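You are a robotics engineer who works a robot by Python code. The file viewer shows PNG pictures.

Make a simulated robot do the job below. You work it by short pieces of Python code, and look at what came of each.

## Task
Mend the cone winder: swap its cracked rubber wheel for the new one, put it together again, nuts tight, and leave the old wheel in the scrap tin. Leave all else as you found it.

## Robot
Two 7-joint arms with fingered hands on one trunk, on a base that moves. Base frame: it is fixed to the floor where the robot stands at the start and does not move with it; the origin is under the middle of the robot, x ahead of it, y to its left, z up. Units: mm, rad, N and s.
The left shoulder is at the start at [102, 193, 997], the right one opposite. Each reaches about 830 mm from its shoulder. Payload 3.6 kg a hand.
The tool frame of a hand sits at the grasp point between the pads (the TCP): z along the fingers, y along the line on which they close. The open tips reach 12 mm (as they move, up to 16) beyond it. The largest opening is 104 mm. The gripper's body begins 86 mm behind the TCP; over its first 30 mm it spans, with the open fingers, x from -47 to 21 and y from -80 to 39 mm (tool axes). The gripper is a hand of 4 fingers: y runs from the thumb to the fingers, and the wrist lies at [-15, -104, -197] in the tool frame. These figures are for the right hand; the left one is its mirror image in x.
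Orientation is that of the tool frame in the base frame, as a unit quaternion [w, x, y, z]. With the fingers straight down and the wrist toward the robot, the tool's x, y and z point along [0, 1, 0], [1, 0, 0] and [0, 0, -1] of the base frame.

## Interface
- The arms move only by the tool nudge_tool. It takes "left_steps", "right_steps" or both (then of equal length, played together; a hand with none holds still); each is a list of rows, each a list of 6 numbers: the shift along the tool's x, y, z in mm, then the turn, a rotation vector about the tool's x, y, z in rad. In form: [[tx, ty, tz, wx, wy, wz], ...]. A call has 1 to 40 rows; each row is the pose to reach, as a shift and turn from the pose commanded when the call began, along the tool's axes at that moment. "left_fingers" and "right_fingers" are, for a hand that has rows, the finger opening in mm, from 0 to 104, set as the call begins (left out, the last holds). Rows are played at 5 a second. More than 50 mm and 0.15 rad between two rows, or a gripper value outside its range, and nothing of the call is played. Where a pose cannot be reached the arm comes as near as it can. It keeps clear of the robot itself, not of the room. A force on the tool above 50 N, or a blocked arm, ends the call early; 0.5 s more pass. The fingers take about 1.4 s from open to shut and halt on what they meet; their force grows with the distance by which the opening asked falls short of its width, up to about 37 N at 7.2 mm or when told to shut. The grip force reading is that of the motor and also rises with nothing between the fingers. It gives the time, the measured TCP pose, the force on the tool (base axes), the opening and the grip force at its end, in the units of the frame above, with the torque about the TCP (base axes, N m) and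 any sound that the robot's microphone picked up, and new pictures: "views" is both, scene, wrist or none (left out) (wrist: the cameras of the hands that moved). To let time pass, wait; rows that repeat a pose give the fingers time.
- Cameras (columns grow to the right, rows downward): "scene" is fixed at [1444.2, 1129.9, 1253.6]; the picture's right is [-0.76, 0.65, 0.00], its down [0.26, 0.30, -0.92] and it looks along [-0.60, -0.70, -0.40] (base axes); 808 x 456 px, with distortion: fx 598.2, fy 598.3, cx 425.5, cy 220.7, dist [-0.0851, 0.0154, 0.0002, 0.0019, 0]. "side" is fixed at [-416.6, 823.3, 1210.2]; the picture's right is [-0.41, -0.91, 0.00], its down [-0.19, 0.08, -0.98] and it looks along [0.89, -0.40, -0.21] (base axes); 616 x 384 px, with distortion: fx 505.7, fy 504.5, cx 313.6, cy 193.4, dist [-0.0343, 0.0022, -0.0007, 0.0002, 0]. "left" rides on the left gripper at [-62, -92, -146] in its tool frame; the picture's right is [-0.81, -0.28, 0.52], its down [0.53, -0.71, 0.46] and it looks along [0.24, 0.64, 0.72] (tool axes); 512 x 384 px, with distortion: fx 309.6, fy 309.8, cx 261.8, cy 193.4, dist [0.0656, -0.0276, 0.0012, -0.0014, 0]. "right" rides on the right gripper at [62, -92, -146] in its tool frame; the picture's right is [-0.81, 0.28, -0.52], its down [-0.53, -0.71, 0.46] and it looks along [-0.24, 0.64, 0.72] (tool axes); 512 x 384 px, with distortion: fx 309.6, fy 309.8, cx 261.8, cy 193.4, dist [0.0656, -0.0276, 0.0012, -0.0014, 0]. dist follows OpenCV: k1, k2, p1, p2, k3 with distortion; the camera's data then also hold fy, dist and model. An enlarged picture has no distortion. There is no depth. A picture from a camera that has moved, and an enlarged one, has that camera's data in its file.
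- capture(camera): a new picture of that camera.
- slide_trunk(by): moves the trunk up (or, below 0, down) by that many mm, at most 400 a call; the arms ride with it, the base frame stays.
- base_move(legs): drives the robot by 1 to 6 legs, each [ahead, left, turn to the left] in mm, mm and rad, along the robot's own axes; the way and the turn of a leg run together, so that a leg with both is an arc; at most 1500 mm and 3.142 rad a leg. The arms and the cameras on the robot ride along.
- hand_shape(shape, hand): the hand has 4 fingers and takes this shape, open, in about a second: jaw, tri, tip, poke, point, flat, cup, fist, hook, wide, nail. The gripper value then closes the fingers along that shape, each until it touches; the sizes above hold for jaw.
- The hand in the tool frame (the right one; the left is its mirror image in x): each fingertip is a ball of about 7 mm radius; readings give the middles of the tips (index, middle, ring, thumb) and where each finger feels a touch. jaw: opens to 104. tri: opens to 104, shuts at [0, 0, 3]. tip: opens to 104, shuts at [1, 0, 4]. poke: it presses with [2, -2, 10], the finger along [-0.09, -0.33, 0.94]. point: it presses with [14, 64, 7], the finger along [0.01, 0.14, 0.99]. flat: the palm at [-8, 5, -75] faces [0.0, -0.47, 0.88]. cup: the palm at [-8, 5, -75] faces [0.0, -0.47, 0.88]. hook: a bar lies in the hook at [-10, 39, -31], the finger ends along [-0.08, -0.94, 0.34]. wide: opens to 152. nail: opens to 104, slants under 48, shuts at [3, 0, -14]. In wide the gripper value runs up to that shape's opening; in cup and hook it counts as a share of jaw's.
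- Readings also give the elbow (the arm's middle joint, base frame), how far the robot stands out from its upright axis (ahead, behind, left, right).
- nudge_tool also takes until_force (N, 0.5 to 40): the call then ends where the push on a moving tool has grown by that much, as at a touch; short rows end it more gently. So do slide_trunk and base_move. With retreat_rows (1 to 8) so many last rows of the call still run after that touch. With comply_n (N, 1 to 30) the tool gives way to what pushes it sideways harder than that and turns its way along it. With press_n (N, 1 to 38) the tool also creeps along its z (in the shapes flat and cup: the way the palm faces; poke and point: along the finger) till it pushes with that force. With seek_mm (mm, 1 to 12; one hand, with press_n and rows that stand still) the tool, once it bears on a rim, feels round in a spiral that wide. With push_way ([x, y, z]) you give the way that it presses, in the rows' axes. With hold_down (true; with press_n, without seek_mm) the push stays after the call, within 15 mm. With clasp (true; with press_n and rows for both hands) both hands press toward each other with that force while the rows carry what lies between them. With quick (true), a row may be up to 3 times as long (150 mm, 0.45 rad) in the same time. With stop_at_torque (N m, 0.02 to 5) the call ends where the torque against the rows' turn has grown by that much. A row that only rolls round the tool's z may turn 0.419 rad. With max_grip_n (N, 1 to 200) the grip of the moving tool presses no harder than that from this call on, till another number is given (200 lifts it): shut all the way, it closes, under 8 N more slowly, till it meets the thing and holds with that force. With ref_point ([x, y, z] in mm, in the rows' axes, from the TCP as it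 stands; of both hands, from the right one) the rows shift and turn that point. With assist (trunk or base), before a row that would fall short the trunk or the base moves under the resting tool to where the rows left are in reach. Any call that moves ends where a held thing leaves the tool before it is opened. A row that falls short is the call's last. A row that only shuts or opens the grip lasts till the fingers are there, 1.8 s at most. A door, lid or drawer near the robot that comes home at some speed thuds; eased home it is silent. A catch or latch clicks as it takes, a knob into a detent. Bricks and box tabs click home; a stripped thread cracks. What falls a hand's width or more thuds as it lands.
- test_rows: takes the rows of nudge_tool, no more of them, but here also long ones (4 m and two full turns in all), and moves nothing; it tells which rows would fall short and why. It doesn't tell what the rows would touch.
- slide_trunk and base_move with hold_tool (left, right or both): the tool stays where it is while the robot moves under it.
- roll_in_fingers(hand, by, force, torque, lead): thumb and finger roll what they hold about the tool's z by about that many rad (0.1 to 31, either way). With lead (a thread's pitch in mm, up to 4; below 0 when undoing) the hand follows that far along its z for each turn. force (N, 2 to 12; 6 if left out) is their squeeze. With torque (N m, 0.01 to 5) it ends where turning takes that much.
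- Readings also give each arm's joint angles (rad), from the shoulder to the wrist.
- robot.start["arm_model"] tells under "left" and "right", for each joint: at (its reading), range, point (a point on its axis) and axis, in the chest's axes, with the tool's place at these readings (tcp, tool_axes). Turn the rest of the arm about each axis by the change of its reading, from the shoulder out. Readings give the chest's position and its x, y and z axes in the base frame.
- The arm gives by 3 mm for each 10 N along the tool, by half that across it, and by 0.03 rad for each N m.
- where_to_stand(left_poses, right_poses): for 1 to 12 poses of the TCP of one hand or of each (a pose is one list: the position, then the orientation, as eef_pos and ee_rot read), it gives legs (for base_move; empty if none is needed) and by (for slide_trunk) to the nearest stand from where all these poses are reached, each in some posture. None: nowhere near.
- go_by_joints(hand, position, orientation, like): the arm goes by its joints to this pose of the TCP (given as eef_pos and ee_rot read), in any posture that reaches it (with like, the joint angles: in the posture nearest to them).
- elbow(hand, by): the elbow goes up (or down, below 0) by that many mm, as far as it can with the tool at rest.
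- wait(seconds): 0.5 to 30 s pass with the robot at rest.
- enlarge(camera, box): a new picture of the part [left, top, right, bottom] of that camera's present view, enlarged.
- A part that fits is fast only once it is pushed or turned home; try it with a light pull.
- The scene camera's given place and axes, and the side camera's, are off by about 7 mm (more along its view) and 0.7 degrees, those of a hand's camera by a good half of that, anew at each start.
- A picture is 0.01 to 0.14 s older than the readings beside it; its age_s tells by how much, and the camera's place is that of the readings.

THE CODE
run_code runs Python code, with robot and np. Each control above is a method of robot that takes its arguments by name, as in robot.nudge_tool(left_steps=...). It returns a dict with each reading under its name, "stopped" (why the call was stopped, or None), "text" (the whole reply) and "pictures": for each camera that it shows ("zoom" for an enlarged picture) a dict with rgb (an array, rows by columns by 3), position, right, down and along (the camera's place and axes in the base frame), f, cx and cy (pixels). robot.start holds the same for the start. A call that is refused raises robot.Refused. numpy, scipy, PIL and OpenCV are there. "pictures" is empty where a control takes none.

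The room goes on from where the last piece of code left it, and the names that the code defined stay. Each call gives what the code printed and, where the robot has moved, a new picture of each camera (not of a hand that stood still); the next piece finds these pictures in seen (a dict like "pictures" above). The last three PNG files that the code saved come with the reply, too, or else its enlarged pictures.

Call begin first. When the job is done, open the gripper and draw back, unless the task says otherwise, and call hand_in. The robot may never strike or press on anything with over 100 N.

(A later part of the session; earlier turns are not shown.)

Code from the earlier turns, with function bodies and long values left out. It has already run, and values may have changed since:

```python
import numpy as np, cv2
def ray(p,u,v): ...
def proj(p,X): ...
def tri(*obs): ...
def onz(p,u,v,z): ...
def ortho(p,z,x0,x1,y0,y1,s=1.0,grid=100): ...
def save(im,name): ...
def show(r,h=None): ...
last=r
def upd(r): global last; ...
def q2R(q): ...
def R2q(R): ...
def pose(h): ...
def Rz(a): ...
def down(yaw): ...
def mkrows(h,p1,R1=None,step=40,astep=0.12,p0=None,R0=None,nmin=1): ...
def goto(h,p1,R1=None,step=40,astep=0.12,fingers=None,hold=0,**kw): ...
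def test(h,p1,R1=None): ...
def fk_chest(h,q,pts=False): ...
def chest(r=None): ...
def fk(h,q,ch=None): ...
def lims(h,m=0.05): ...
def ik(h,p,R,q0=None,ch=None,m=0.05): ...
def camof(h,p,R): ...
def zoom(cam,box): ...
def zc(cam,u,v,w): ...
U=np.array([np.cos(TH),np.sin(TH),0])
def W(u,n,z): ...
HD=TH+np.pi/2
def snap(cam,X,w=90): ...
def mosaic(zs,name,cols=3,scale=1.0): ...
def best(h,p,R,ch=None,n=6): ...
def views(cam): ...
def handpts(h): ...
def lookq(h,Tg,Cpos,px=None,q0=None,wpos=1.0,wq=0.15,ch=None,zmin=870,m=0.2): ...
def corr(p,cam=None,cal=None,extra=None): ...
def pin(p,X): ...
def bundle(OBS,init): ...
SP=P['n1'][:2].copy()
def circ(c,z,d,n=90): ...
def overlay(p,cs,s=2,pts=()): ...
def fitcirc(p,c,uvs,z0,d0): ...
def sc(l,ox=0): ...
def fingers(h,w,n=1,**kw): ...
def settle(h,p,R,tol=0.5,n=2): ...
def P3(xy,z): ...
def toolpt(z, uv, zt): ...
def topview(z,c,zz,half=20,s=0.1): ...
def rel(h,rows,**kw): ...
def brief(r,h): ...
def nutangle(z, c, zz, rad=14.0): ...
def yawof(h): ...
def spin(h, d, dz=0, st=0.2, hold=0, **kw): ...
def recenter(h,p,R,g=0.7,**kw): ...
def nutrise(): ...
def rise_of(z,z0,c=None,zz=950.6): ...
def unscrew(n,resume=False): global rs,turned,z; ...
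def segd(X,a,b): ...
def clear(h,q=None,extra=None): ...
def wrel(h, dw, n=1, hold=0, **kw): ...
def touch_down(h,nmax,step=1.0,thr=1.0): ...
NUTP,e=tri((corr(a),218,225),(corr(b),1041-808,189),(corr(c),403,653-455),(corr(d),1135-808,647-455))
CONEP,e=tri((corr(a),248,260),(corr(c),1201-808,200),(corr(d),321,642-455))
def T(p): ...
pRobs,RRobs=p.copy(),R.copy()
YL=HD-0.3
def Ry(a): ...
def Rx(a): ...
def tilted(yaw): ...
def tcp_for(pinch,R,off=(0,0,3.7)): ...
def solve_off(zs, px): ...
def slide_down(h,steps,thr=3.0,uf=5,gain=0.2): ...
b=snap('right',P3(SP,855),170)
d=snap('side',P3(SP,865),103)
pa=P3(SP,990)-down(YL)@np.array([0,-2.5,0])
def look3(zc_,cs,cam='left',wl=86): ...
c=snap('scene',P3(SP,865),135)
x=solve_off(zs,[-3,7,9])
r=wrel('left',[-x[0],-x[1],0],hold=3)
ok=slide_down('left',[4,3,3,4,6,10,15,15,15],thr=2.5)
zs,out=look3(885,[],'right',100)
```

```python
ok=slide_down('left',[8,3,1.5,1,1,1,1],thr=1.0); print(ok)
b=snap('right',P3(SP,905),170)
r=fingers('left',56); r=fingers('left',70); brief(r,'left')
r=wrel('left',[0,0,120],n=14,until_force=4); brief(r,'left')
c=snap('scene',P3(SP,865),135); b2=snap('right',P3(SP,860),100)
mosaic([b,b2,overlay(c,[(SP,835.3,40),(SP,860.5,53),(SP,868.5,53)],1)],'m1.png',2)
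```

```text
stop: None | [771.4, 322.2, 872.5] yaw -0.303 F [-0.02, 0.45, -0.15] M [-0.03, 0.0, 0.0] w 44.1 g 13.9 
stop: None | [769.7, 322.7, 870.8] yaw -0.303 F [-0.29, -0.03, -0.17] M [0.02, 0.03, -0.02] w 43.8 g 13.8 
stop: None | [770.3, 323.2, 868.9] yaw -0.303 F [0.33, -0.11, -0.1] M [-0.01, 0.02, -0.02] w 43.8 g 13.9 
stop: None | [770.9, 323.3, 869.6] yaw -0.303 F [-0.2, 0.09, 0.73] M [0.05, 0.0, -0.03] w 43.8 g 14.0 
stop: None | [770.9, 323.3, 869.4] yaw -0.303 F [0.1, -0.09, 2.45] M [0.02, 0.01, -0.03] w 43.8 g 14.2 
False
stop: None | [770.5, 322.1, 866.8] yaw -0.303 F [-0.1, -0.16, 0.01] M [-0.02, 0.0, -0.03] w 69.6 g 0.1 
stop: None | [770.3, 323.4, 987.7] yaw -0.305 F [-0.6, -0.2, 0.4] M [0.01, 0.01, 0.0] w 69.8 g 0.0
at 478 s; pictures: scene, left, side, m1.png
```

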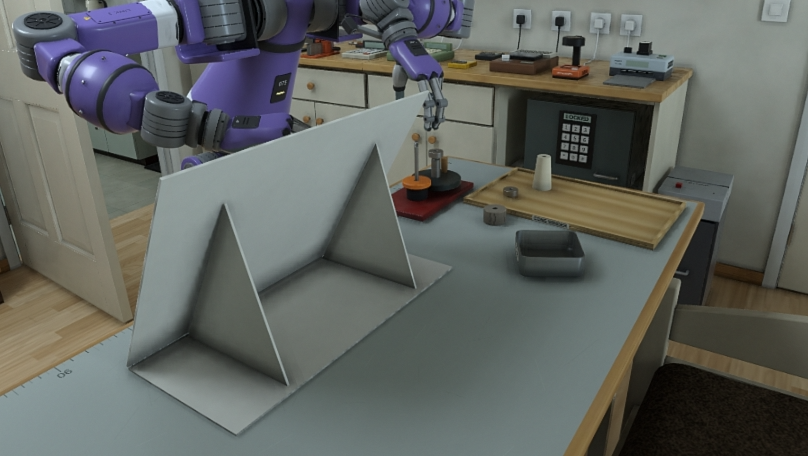

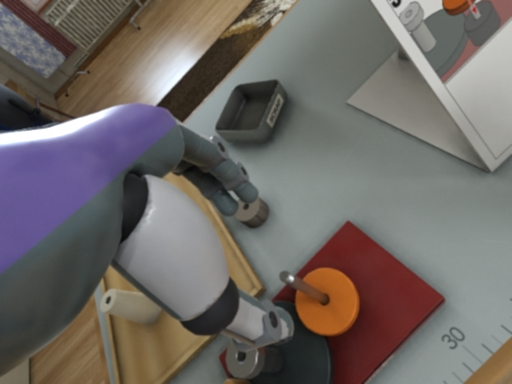

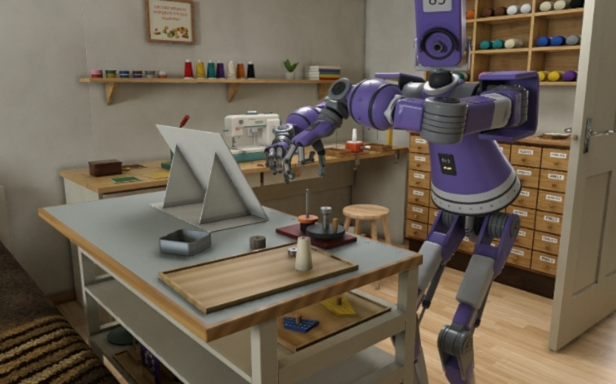

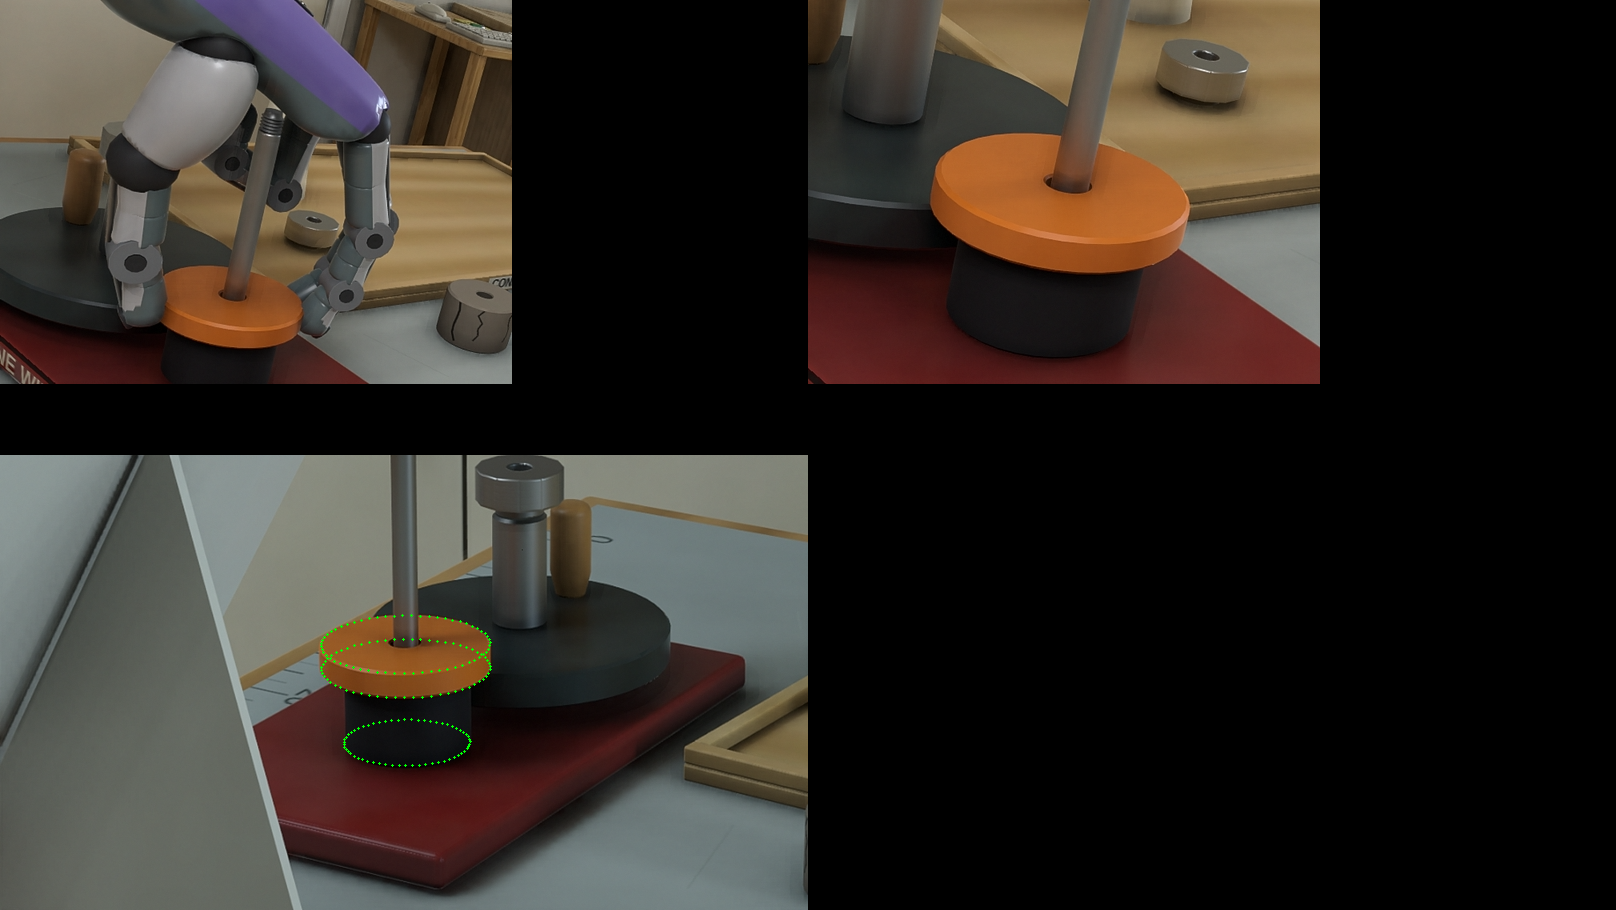

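```python
RL=down(YL); offc=RL@np.array([0,-2.3,0])
print(test('left',P3(CONEP,875)-offc,RL))
r=goto('left',P3(CONEP,985)-offc,RL,step=30,fingers=52); 
r=goto('left',P3(CONEP,920)-offc,RL,step=15); r=recenter('left',P3(CONEP,920)-offc,RL,g=0.7); brief(r,'left'); print(clear('left'))
a=snap('left',CONEP,100)
r=goto('left',P3(CONEP,874.5)-offc,RL,step=6,until_force=3); r=recenter('left',P3(CONEP,874.5)-offc,RL,g=0.5); brief(r,'left'); print(P3(CONEP,874.5)-offc,clear('left'))
c=snap('scene',P3(CONEP,875),135); b=snap('right',P3(CONEP,870),86)
mosaic([overlay(a,[(CONEP,891.5,26)],1),b,c],'m1.png',2)
```

```text
every row is in reach
left fingertips at the last pose, as now bent (base frame): [[541.0, 472.0, 871.0], [524.0, 472.0, 871.0], [508.0, 423.0, 931.0], [533.0, 387.0, 872.0]]
stop: None | [532.9, 430.4, 919.0] yaw -0.303 F [0.3, 0.6, -0.1] M [0.0, 0.04, 0.0] w 51.8 g 0.0 
({'board': [605, 373, 346, 334], 'spindle': [415, 241, 215, 191], 'crank': [368, 216, 181, 173]}, 'elbowT', array([-125.,  -45., 1104.]))
stop: None | [531.9, 431.3, 874.1] yaw -0.293 F [0.8, 0.1, 0.1] M [0.01, -0.03, 0.02] w 51.8 g 0.1 
[532.88850005 431.59997125 874.5       ] ({'board': [597, 368, 349, 330], 'spindle': [405, 219, 208, 170], 'crank': [356, 186, 166, 141]}, 'elbowT', array([-119.,  -47., 1085.]))
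at 486 s; pictures: scene, left, side, m1.png
```

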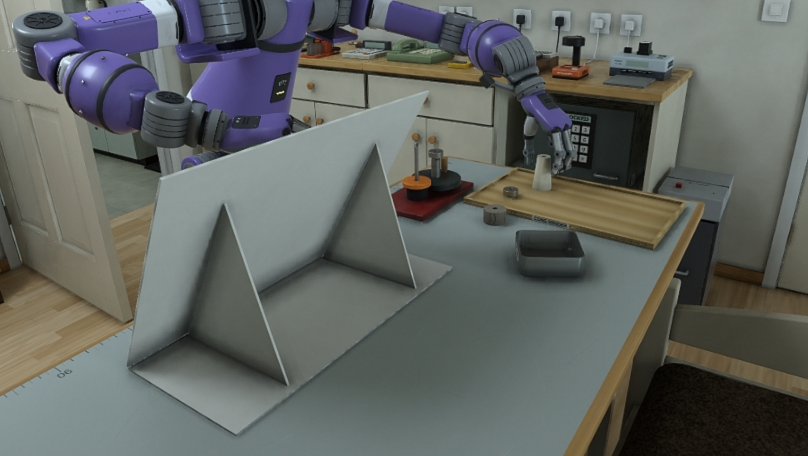

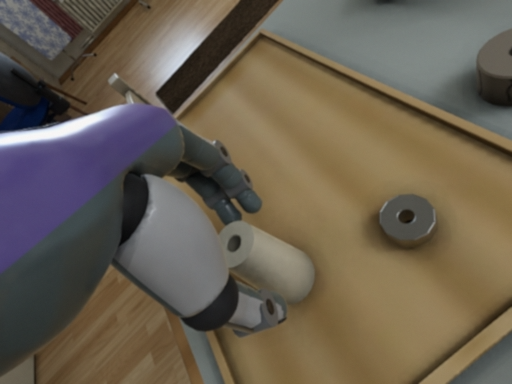

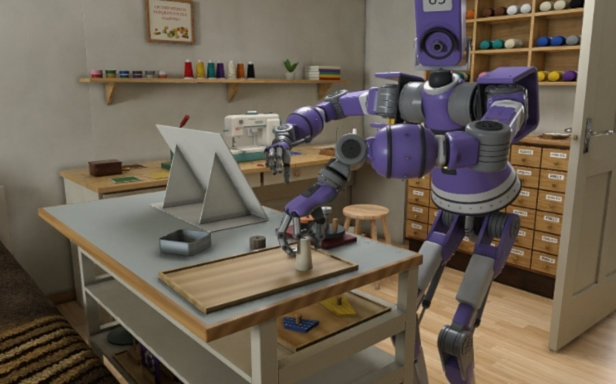

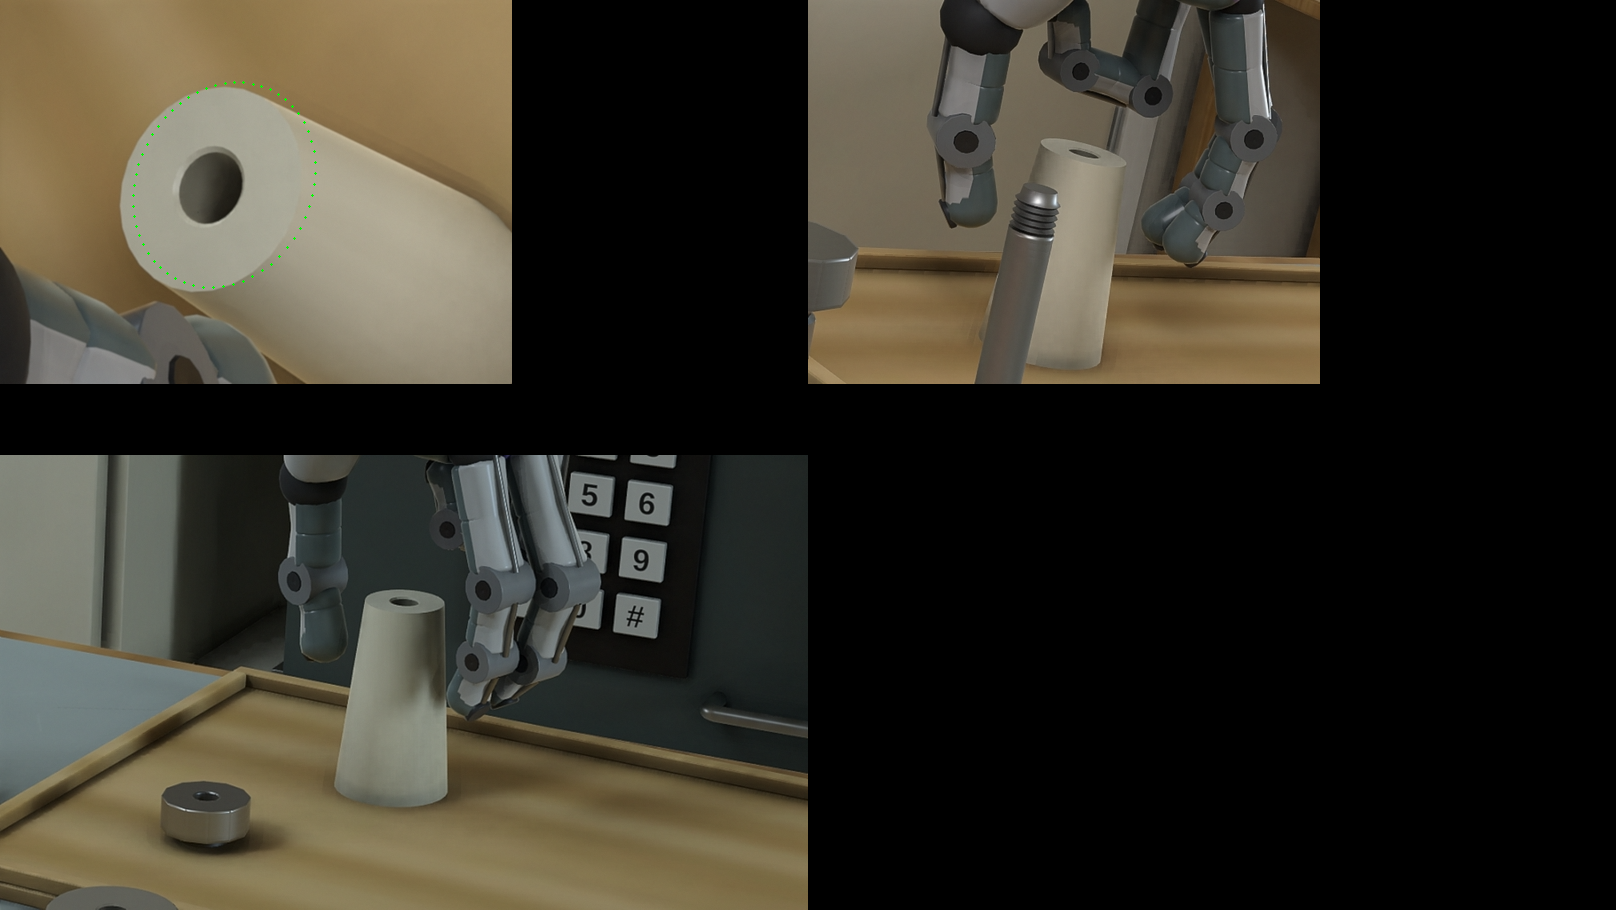

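```python
nl=snap('left',NUTP,86)
r=wrel('left',[-0.6,-0.6,0],hold=1)
r=fingers('left',0,n=5,max_grip_n=13); brief(r,'left'); print(r['left_fingertips'],r['left_touch'])
r=upd(robot.wait(seconds=1)); brief(r,'left')
r=wrel('left',[0,0,15],n=4,hold=2); brief(r,'left')
r=goto('left',P3(CONEP,1025)-offc,RL,step=25)
r=goto('left',P3(SP,1025)-offc,RL,step=25); r=recenter('left',P3(SP,1025)-offc,RL,g=0.7); brief(r,'left')
pa=P3(SP,998)-offc
r=goto('left',pa,RL,step=6,until_force=3); r=recenter('left',pa,RL,g=0.5); brief(r,'left')
def look3(zc_,cs,cam='left',wl=86,ppm=9):
    zs=[snap(cam,P3(SP,zc_),wl),snap('side',P3(SP,zc_),103),snap('scene',P3(SP,zc_),135)]
    out=[]
    for z in zs:
        pc=corr(z); u,v=proj(pc,P3(SP,zc_)); k=pc['f']/((P3(SP,zc_)-pc['position'])@pc['along'])
        s=ppm/k; im=overlay(z,cs,s); u=int((u+0.5)*s);v=int((v+0.5)*s)
        im=cv2.copyMakeBorder(im,400,400,400,400,cv2.BORDER_CONSTANT); out.append(im[v+80:v+720,u+140:u+660])
    return zs,out
zs,out=look3(975,[(SP,944,6),(SP,949,38),(SP,1015,26)],'right',130,ppm=6)
mosaic(out,'m1.png',3)
```

```text
stop: None | [532.0, 431.9, 875.3] yaw -0.293 F [-0.01, -0.04, 0.3] M [0.0, 0.01, 0.0] w 21.6 g 13.1 
[[-9.1, 16.5, 4.0], [8.8, 16.6, 3.7], [24.9, -6.2, -62.9], [-0.3, -19.9, 3.0]] [[-7.9, 11.7, 4.3], [7.8, 13.8, 3.5], None, [0.9, -14.8, 3.0]]
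stop: None | [531.9, 432.0, 875.5] yaw -0.293 F [-0.21, 0.3, 0.05] M [0.03, 0.07, -0.03] w 20.6 g 13.3 
stop: None | [532.3, 432.3, 890.2] yaw -0.293 F [-0.37, 0.18, -0.23] M [0.0, -0.01, 0.01] w 20.6 g 13.1 
stop: None | [768.2, 322.0, 1024.1] yaw -0.301 F [-0.8, 0.6, -0.5] M [0.01, 0.0, -0.02] w 18.7 g 9.4 
stop: None | [768.3, 320.3, 999.1] yaw -0.303 F [-0.3, -0.1, -0.8] M [-0.01, 0.01, 0.01] w 18.7 g 8.6
at 498 s; pictures: scene, left, side, m1.png
```

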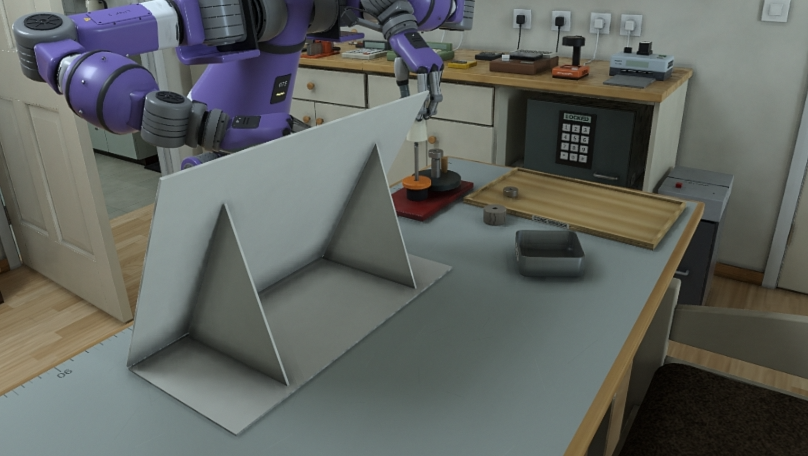

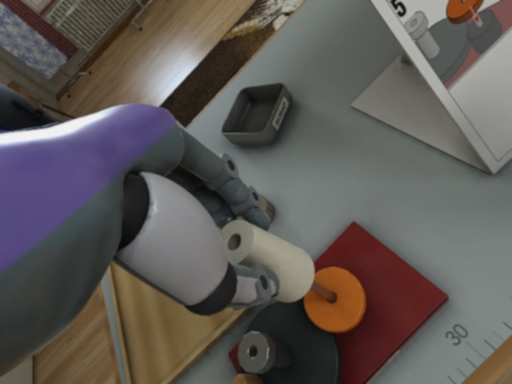

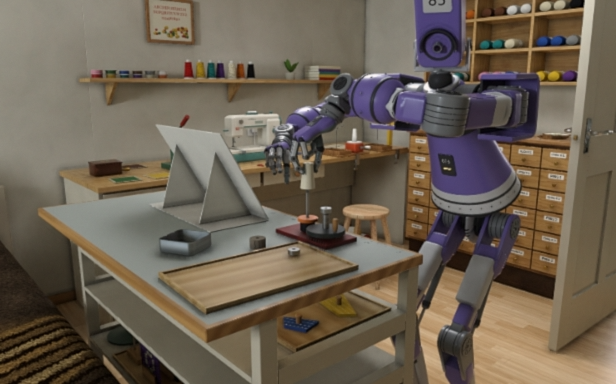

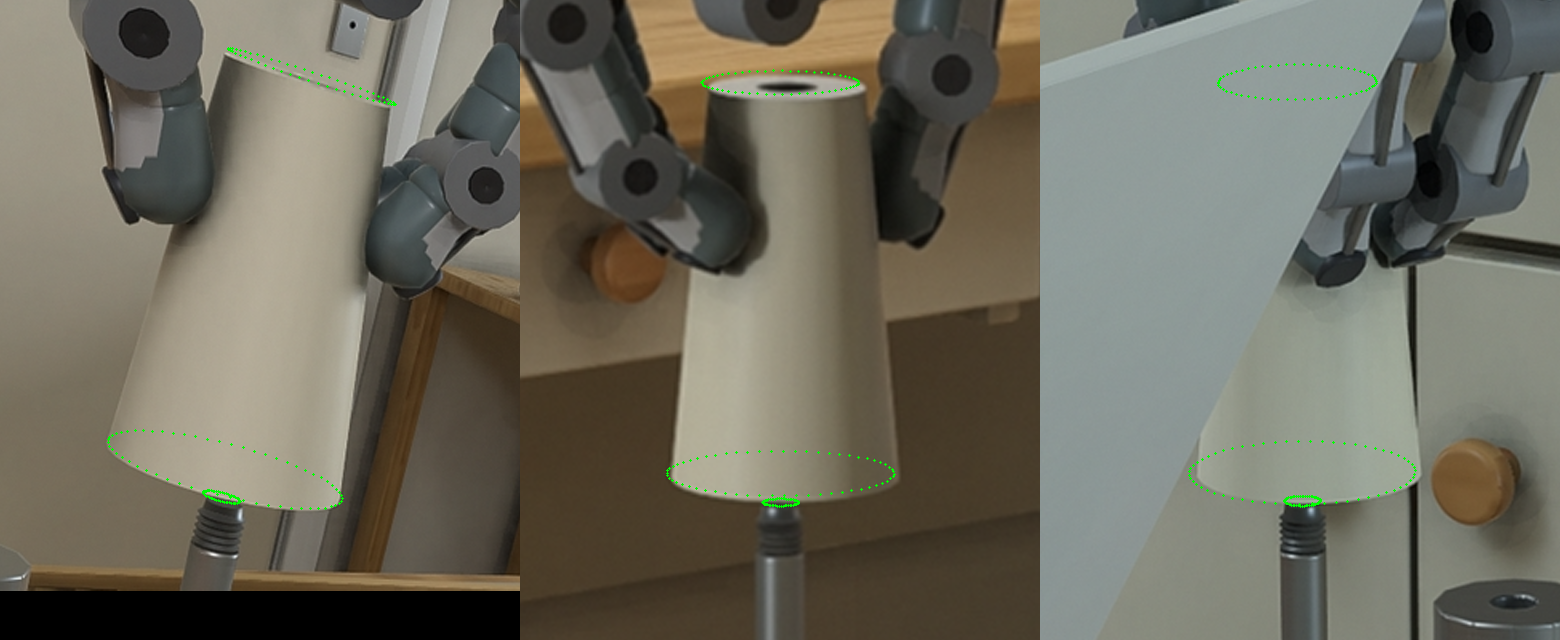

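```python
x=solve_off(zs,[-2,7.5,7.5])
r=wrel('left',[-x[0],-x[1],0],hold=3); brief(r,'left')
ok=slide_down('left',[4,3,3,5,10,15,15,12,7],thr=2.5); print(ok)
if ok: ok=slide_down('left',[3,1.5,1.5,1,1,1,1],thr=1.2); print(ok)
zs,out=look3(905,[(SP,944,6),(SP,869,38),(SP,935,26)],'right',130,ppm=6); mosaic(out,'m1.png',3)
```

```text
offset [-1.16 -0.09] res [-0.3 -0.3  0. ]
stop: None | [769.5, 320.3, 999.5] yaw -0.301 F [-0.14, -0.09, -0.04] M [0.02, 0.0, -0.01] w 19.3 g 9.2 
stop: None | [768.2, 321.2, 994.9] yaw -0.303 F [0.04, -0.16, -0.34] M [0.02, 0.03, -0.01] w 20.4 g 8.9 
stop: None | [766.8, 322.7, 993.0] yaw -0.301 F [0.29, -0.5, -0.17] M [-0.03, -0.01, -0.03] w 20.5 g 8.8 
stop: None | [769.6, 320.5, 987.6] yaw -0.303 F [-0.12, -0.01, 0.08] M [-0.02, 0.02, 0.01] w 20.5 g 9.0 
stop: None | [769.0, 321.6, 983.7] yaw -0.303 F [-0.18, -0.39, 2.88] M [-0.08, 0.01, 0.02] w 20.8 g 12.9 
False
at 504 s; pictures: scene, left, side, m1.png
```

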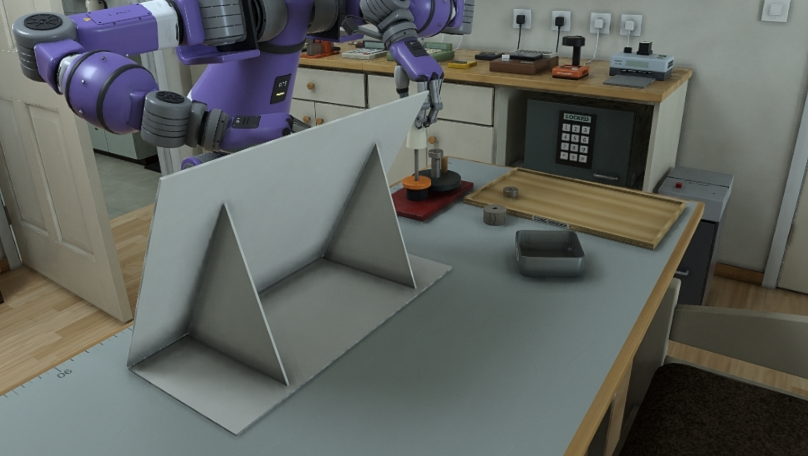

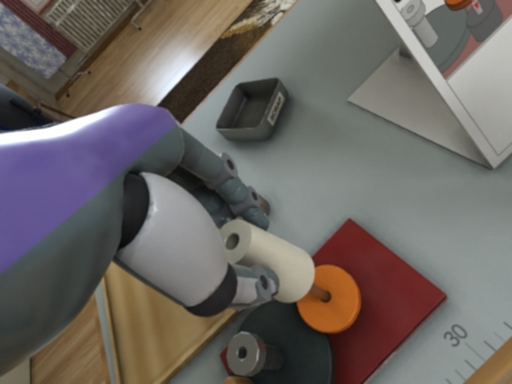

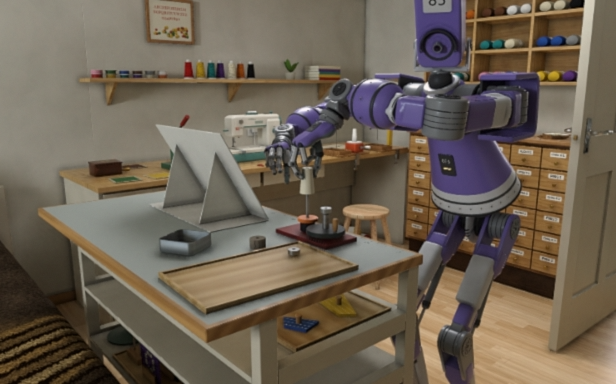

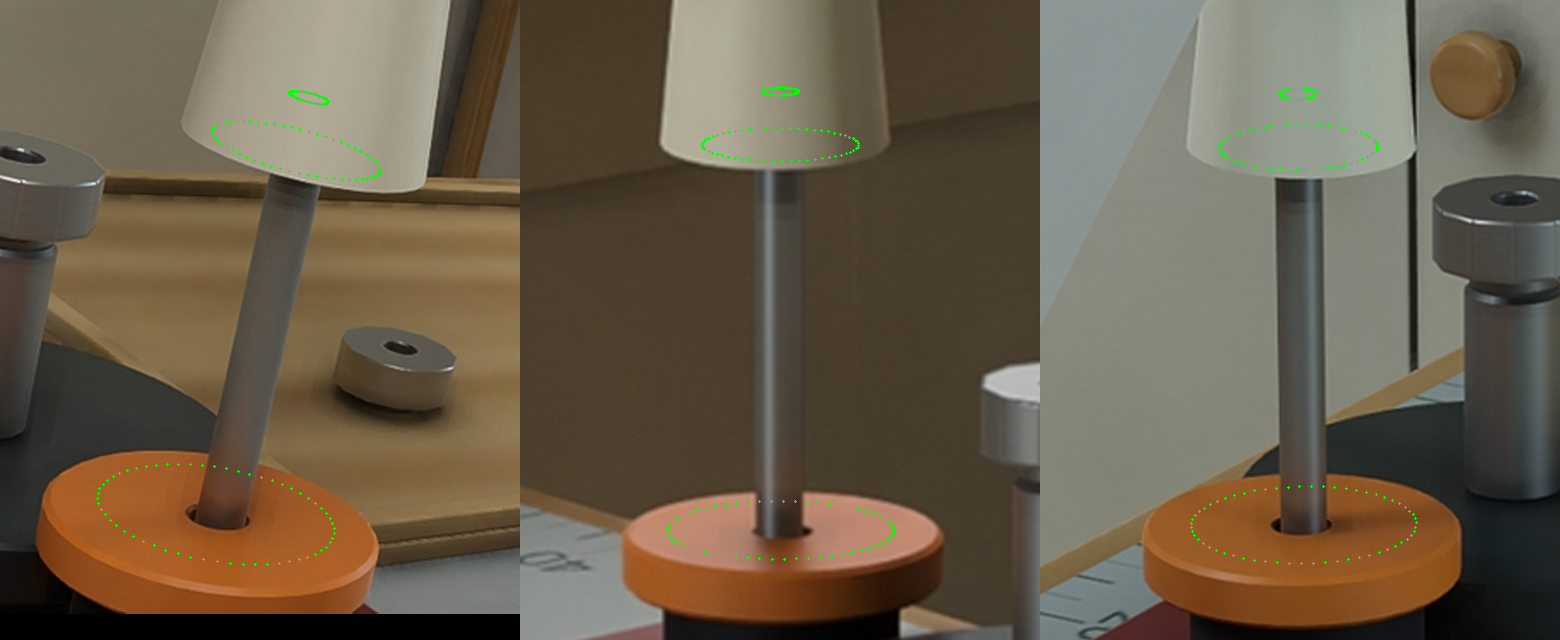

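```python
x=solve_off(zs,[11,-7,4])
r=wrel('left',[0,0,1.5],hold=1)
r=wrel('left',[-x[0],-x[1],0],hold=3); brief(r,'left')
ok=slide_down('left',[3,3,6,12,15,14,8],thr=2.5); print(ok)
if ok: ok=slide_down('left',[3,1.5,1.5,1,1,1,1],thr=1.2); print(ok)
zs,out=look3(905,[(SP,944,6),(SP,869,38),(SP,935,26)],'right',130,ppm=6); mosaic(out,'m1.png',3)
```

```text
offset [0.24 0.98] res [-0.22 -0.22  0.  ]
stop: None | [768.7, 321.7, 984.2] yaw -0.303 F [-0.19, 0.33, -0.27] M [-0.03, 0.0, 0.0] w 21.5 g 9.3 
stop: None | [769.1, 320.0, 981.0] yaw -0.303 F [-0.29, 0.17, -0.3] M [0.01, -0.02, -0.03] w 21.6 g 9.0 
stop: None | [768.7, 319.5, 978.6] yaw -0.303 F [0.47, 0.8, 0.13] M [0.04, -0.01, -0.01] w 21.6 g 8.7 
stop: None | [768.2, 321.4, 973.4] yaw -0.303 F [0.21, 0.71, -0.48] M [-0.01, -0.01, -0.04] w 21.3 g 8.9 
stop: None | [768.9, 321.4, 961.3] yaw -0.303 F [0.28, 0.21, -0.15] M [0.03, -0.04, 0.02] w 21.8 g 9.6 
stop: None | [769.5, 320.3, 946.6] yaw -0.303 F [0.59, 0.46, -0.09] M [-0.03, 0.0, -0.02] w 21.3 g 9.1 
stop: None | [768.9, 321.1, 932.7] yaw -0.303 F [2.36, -0.5, 0.56] M [0.01, 0.01, 0.01] w 20.6 g 12.7 
stop: None | [769.9, 320.5, 923.6] yaw -0.303 F [0.8, 0.14, 0.09] M [-0.01, 0.02, 0.03] w 19.9 g 9.0 
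True
stop: None | [769.3, 320.4, 922.7] yaw -0.303 F [1.46, 0.91, 0.45] M [-0.02, 0.02, 0.04] w 19.4 g 9.1 
stop: None | [770.7, 320.5, 918.8] yaw -0.301 F [1.42, 1.55, 0.16] M [-0.01, 0.01, -0.02] w 19.7 g 8.8 
stop: None | [769.3, 320.6, 918.9] yaw -0.303 F [0.01, 0.45, 2.06] M [-0.02, 0.02, -0.01] w 19.7 g 13.3 
False
at 522 s; pictures: scene, left, side, m1.png
```

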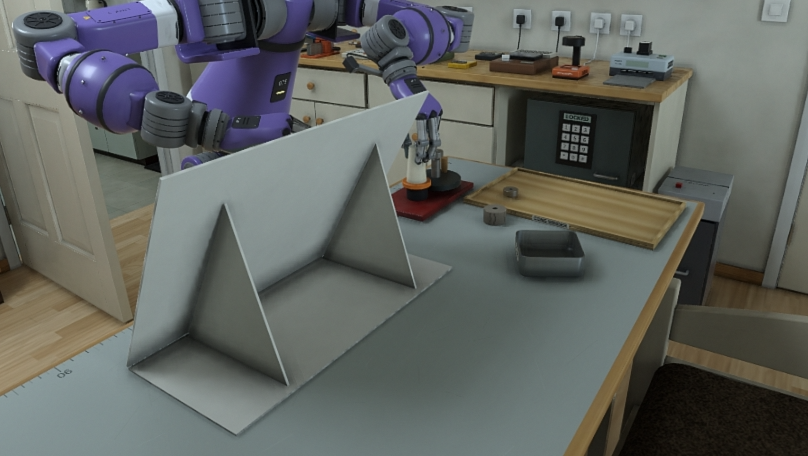

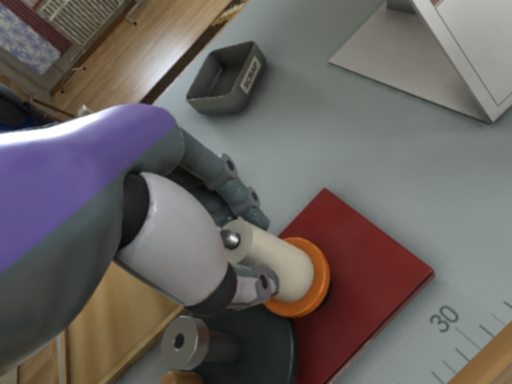

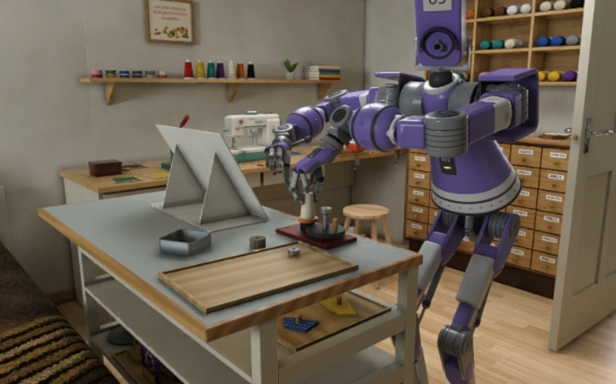

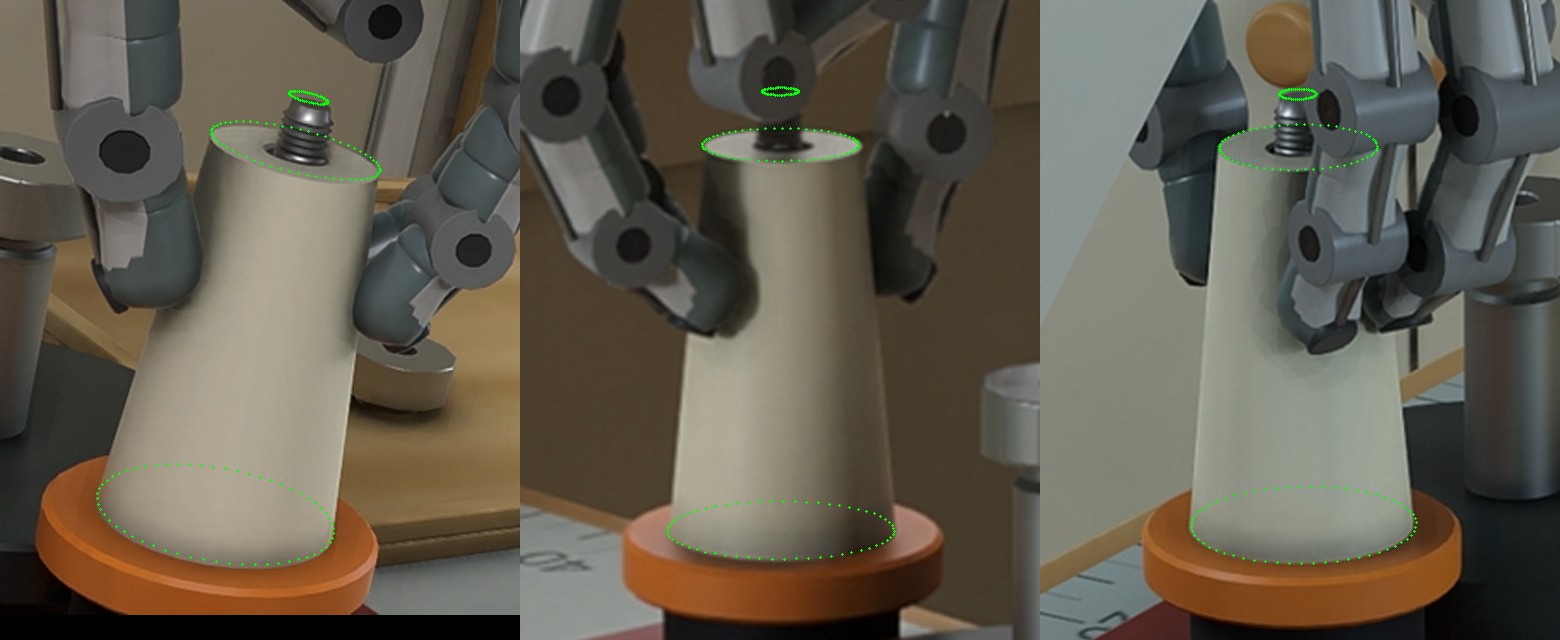

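```python
r=fingers('left',34); r=fingers('left',50); brief(r,'left')
r=wrel('left',[0,0,75],n=8,until_force=4); brief(r,'left')
CONEOK=nutrise()
YN2=HD-0.1; RL2=down(YN2); offn=RL2@np.array([0,-1.2,0])
print(test('left',P3(NUTP,840)-offn,RL2))
r=goto('left',P3(NUTP,990)-offn,RL2,step=30,fingers=44)
r=goto('left',P3(NUTP,870)-offn,RL2,step=20); r=recenter('left',P3(NUTP,870)-offn,RL2,g=0.7); brief(r,'left'); print(clear('left'))
a=snap('left',NUTP,100); b=snap('right',NUTP,86)
mosaic([overlay(a,[(NUTP,841.2,29),(NUTP,841.2,9)],1.5),overlay(b,[(NUTP,841.2,29),(NUTP,830,29)],1.5)],'m1.png',2)
```

```text
stop: None | [769.3, 320.2, 917.2] yaw -0.301 F [0.09, 0.08, 0.12] M [0.05, 0.0, 0.03] w 48.0 g 0.0 
stop: None | [769.7, 320.4, 993.2] yaw -0.301 F [-0.6, 0.3, 0.1] M [0.01, 0.01, -0.03] w 48.1 g 0.0 
every row is in reach
left fingertips at the last pose, as now bent (base frame): [[616.0, 454.0, 836.0], [600.0, 451.0, 836.0], [592.0, 409.0, 896.0], [622.0, 389.0, 837.0]]
stop: None | [615.3, 423.5, 868.4] yaw -0.101 F [0.0, 0.7, 0.2] M [0.0, -0.04, 0.02] w 43.6 g 0.0 
({'board': [553, 279, 265, 237], 'spindle': [363, 128, 120, 84], 'crank': [317, 115, 94, 96]}, 'elbowT', array([ -76.,  -33., 1087.]))
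at 532 s; pictures: scene, left, side, m1.png
```

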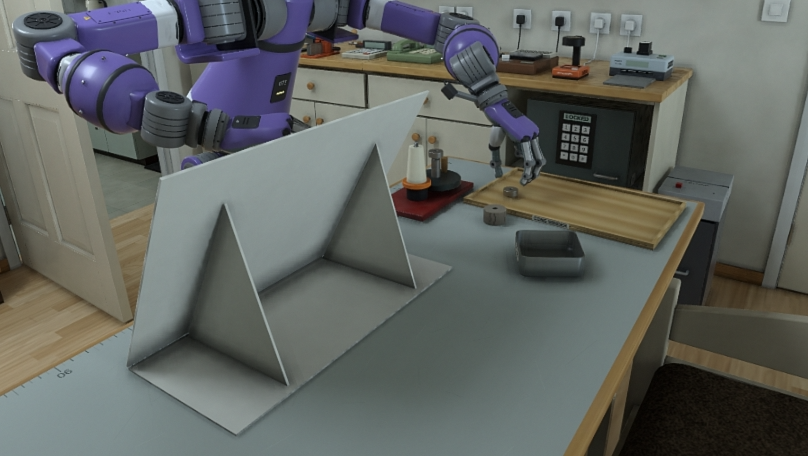

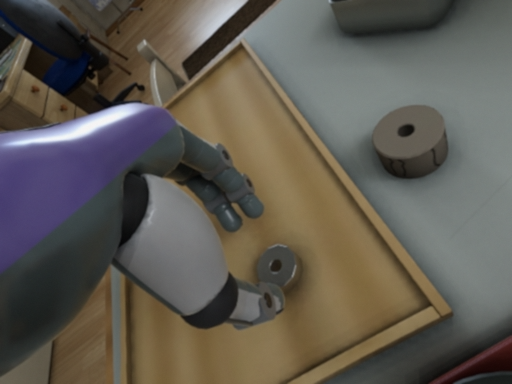

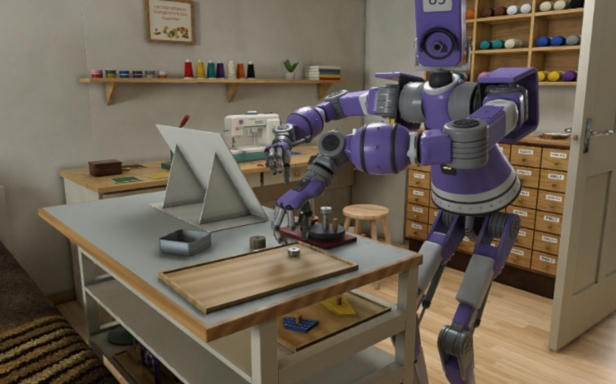

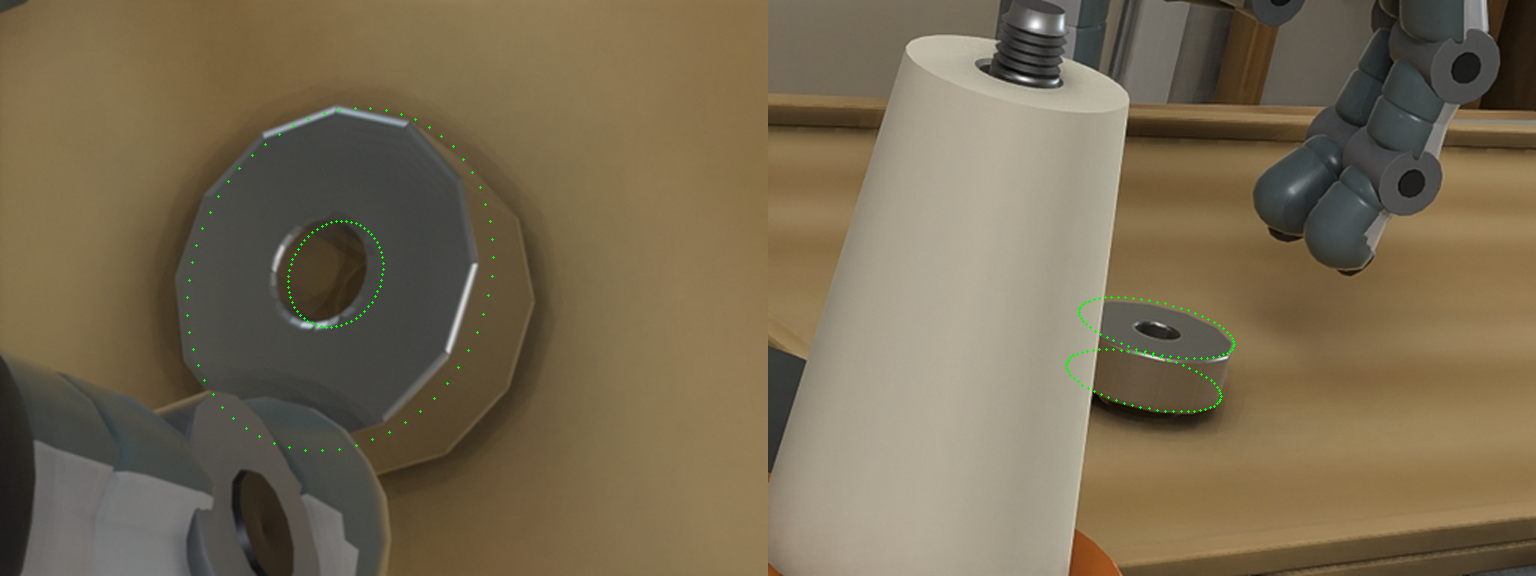

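```python
t=toolpt(a,(214,182.7),868.8-841.2); print(t)
r=rel('left',[[t[0],t[1]+1.2,0,0,0,0]]+[[t[0],t[1]+1.2,z,0,0,0] for z in (6,12,18,22,25)]+[[t[0],t[1]+1.2,25,0,0,0]]*3,until_force=3); brief(r,'left')
print(touch_down('left',3,step=1.2,thr=0.8))
a=snap('left',NUTP,100); c=snap('scene',NUTP,135); d=snap('side',NUTP,103)
p,R=pose('left'); tips=np.array(last['left_fingertips'])[[0,1,3]]
mosaic([overlay(c,[(NUTP,835.6,29)],1,[p+R@t for t in tips]),overlay(d,[(NUTP,835.6,29)],1,[p+R@t for t in tips]),a],'m1.png',2)
```

```text
[ 1.7 -3.4 27.6]
stop: None | [614.1, 419.6, 845.3] yaw -0.101 F [-0.05, -0.01, 0.23] M [-0.01, 0.0, 0.02] w 43.6 g 0.2 
stop: None | [614.2, 420.1, 844.9] yaw -0.101 F [-0.08, -0.02, -0.24] M [-0.01, 0.02, 0.02] w 43.6 g 0.1 
stop: None | [615.0, 420.4, 844.9] yaw -0.101 F [-0.05, 0.23, -0.23] M [0.01, 0.0, -0.02] w 43.6 g 0.1 
stop: None | [614.8, 419.9, 842.7] yaw -0.101 F [0.11, 0.06, 0.22] M [0.0, -0.02, -0.01] w 43.6 g 0.0 
False
at 538 s; pictures: scene, left, side, m1.png
```

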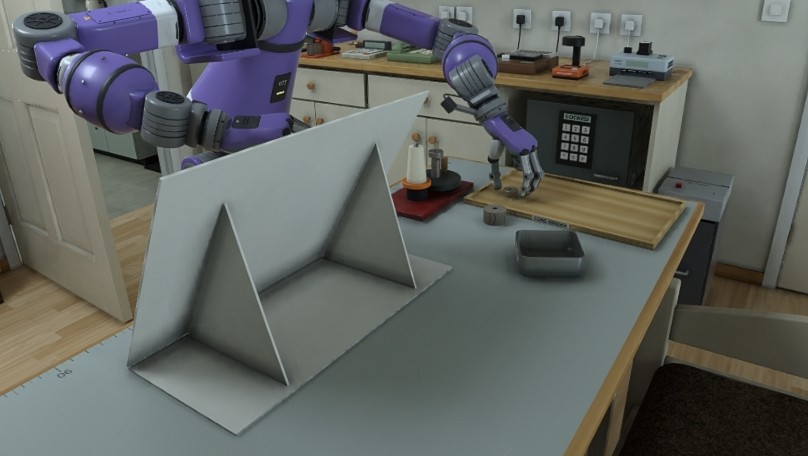

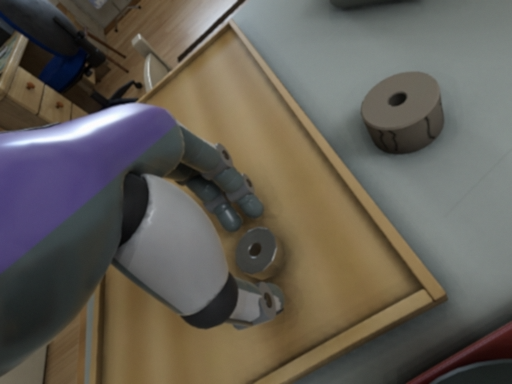

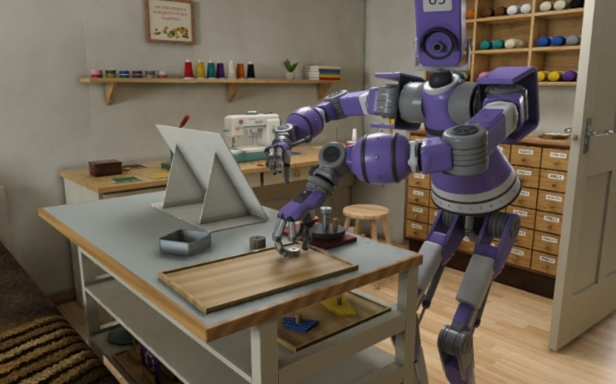

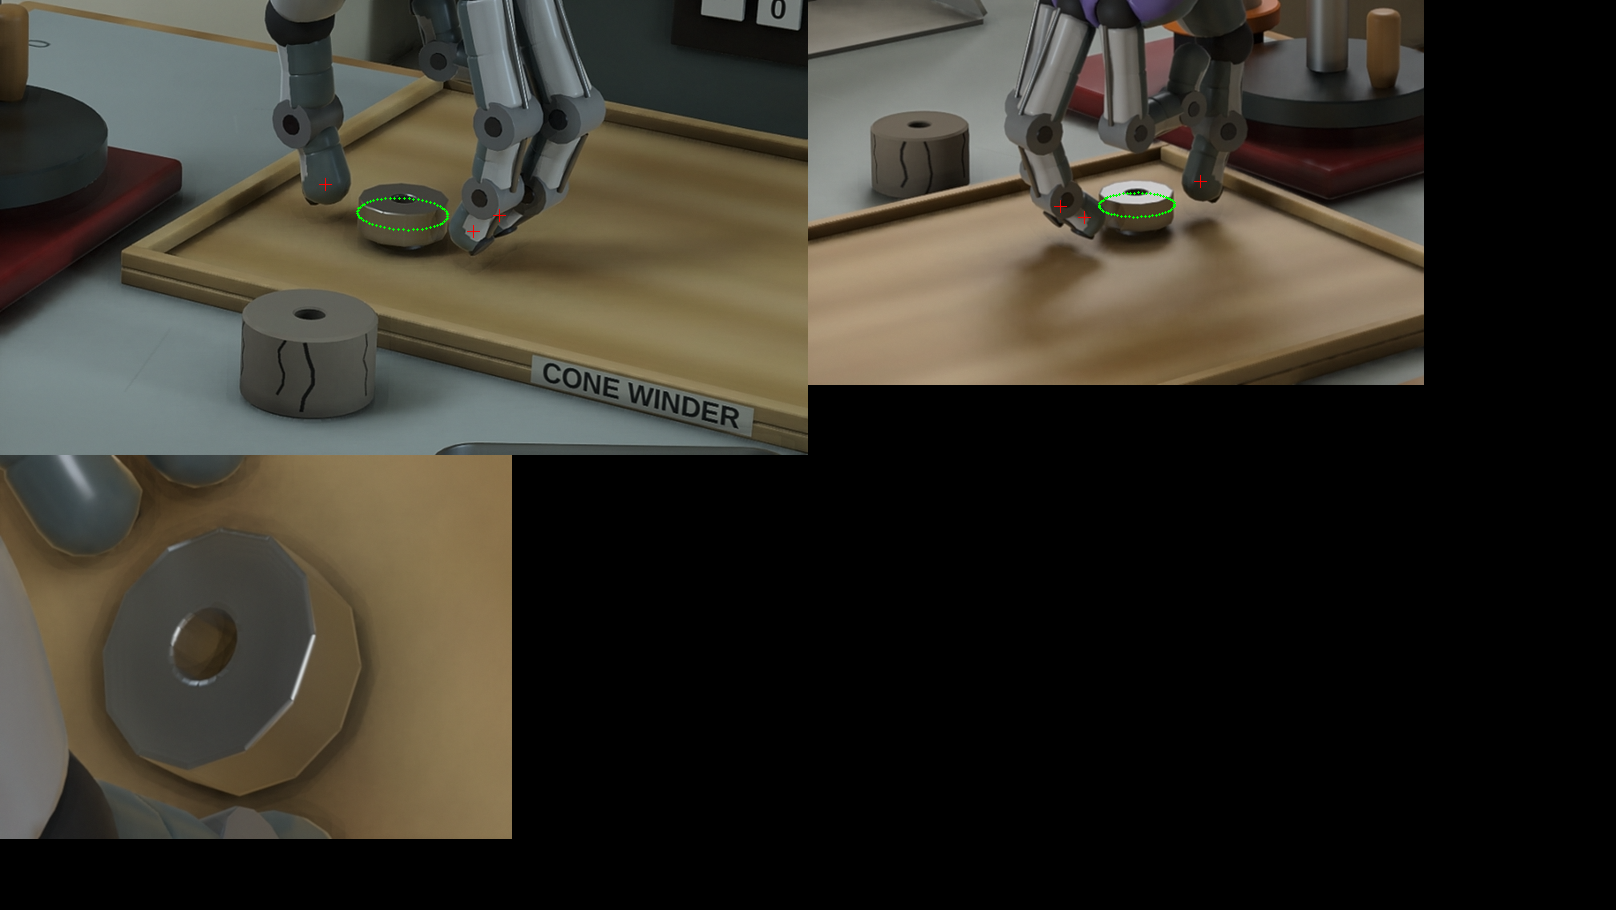

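```python
print(toolpt(a,(203,191),843-841.2))
print(touch_down('left',3,step=1.0,thr=0.8))
a=snap('left',NUTP,100)
r=fingers('left',0,n=5,max_grip_n=10); brief(r,'left'); print(r['left_fingertips'],r['left_touch'])
a1=snap('left',NUTP,100)
r=wrel('left',[0,0,16],n=4,hold=3); brief(r,'left'); print(r['left_fingertips'],r['left_touch'])
p,R=pose('left'); a2=snap('left',p,100); c=snap('scene',p,135); d=snap('side',p,103)
mosaic([a,a1,a2],'m1.png',3); mosaic([c,d],'m2.png',2)
```

```text
[ 1.5 -0.3  1.8]
stop: None | [615.3, 420.8, 842.6] yaw -0.101 F [0.03, -0.14, -0.15] M [0.03, -0.01, -0.02] w 43.6 g 0.1 
stop: None | [615.1, 419.4, 841.2] yaw -0.101 F [-0.25, -0.09, 0.01] M [0.0, 0.03, 0.0] w 43.6 g 0.1 
stop: None | [614.7, 419.6, 839.9] yaw -0.101 F [-0.17, -0.12, -0.05] M [-0.01, -0.02, -0.04] w 43.6 g 0.1 
False
stop: None | [614.5, 419.6, 840.1] yaw -0.101 F [-0.09, -0.11, 0.22] M [0.0, 0.0, -0.04] w 18.5 g 9.7 
[[-8.9, 15.4, 4.5], [8.4, 15.4, 4.0], [25.5, -6.3, -62.1], [-0.1, -21.4, 3.6]] [[-8.7, 10.8, 3.5], [5.7, 11.3, 3.8], None, [-1.0, -15.9, 3.2]]
stop: None | [614.3, 420.8, 857.0] yaw -0.101 F [0.36, -0.27, -0.19] M [-0.01, 0.03, -0.01] w 18.5 g 9.3 
[[-9.9, 15.6, 4.7], [8.4, 15.4, 4.0], [25.1, -3.7, -65.5], [-1.3, -21.0, 3.4]] [[-9.0, 12.2, 3.5], [5.9, 11.1, 4.3], None, [-2.2, -16.6, 3.2]]
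at 545 s; pictures: scene, left, side, m1.png, m2.png
```

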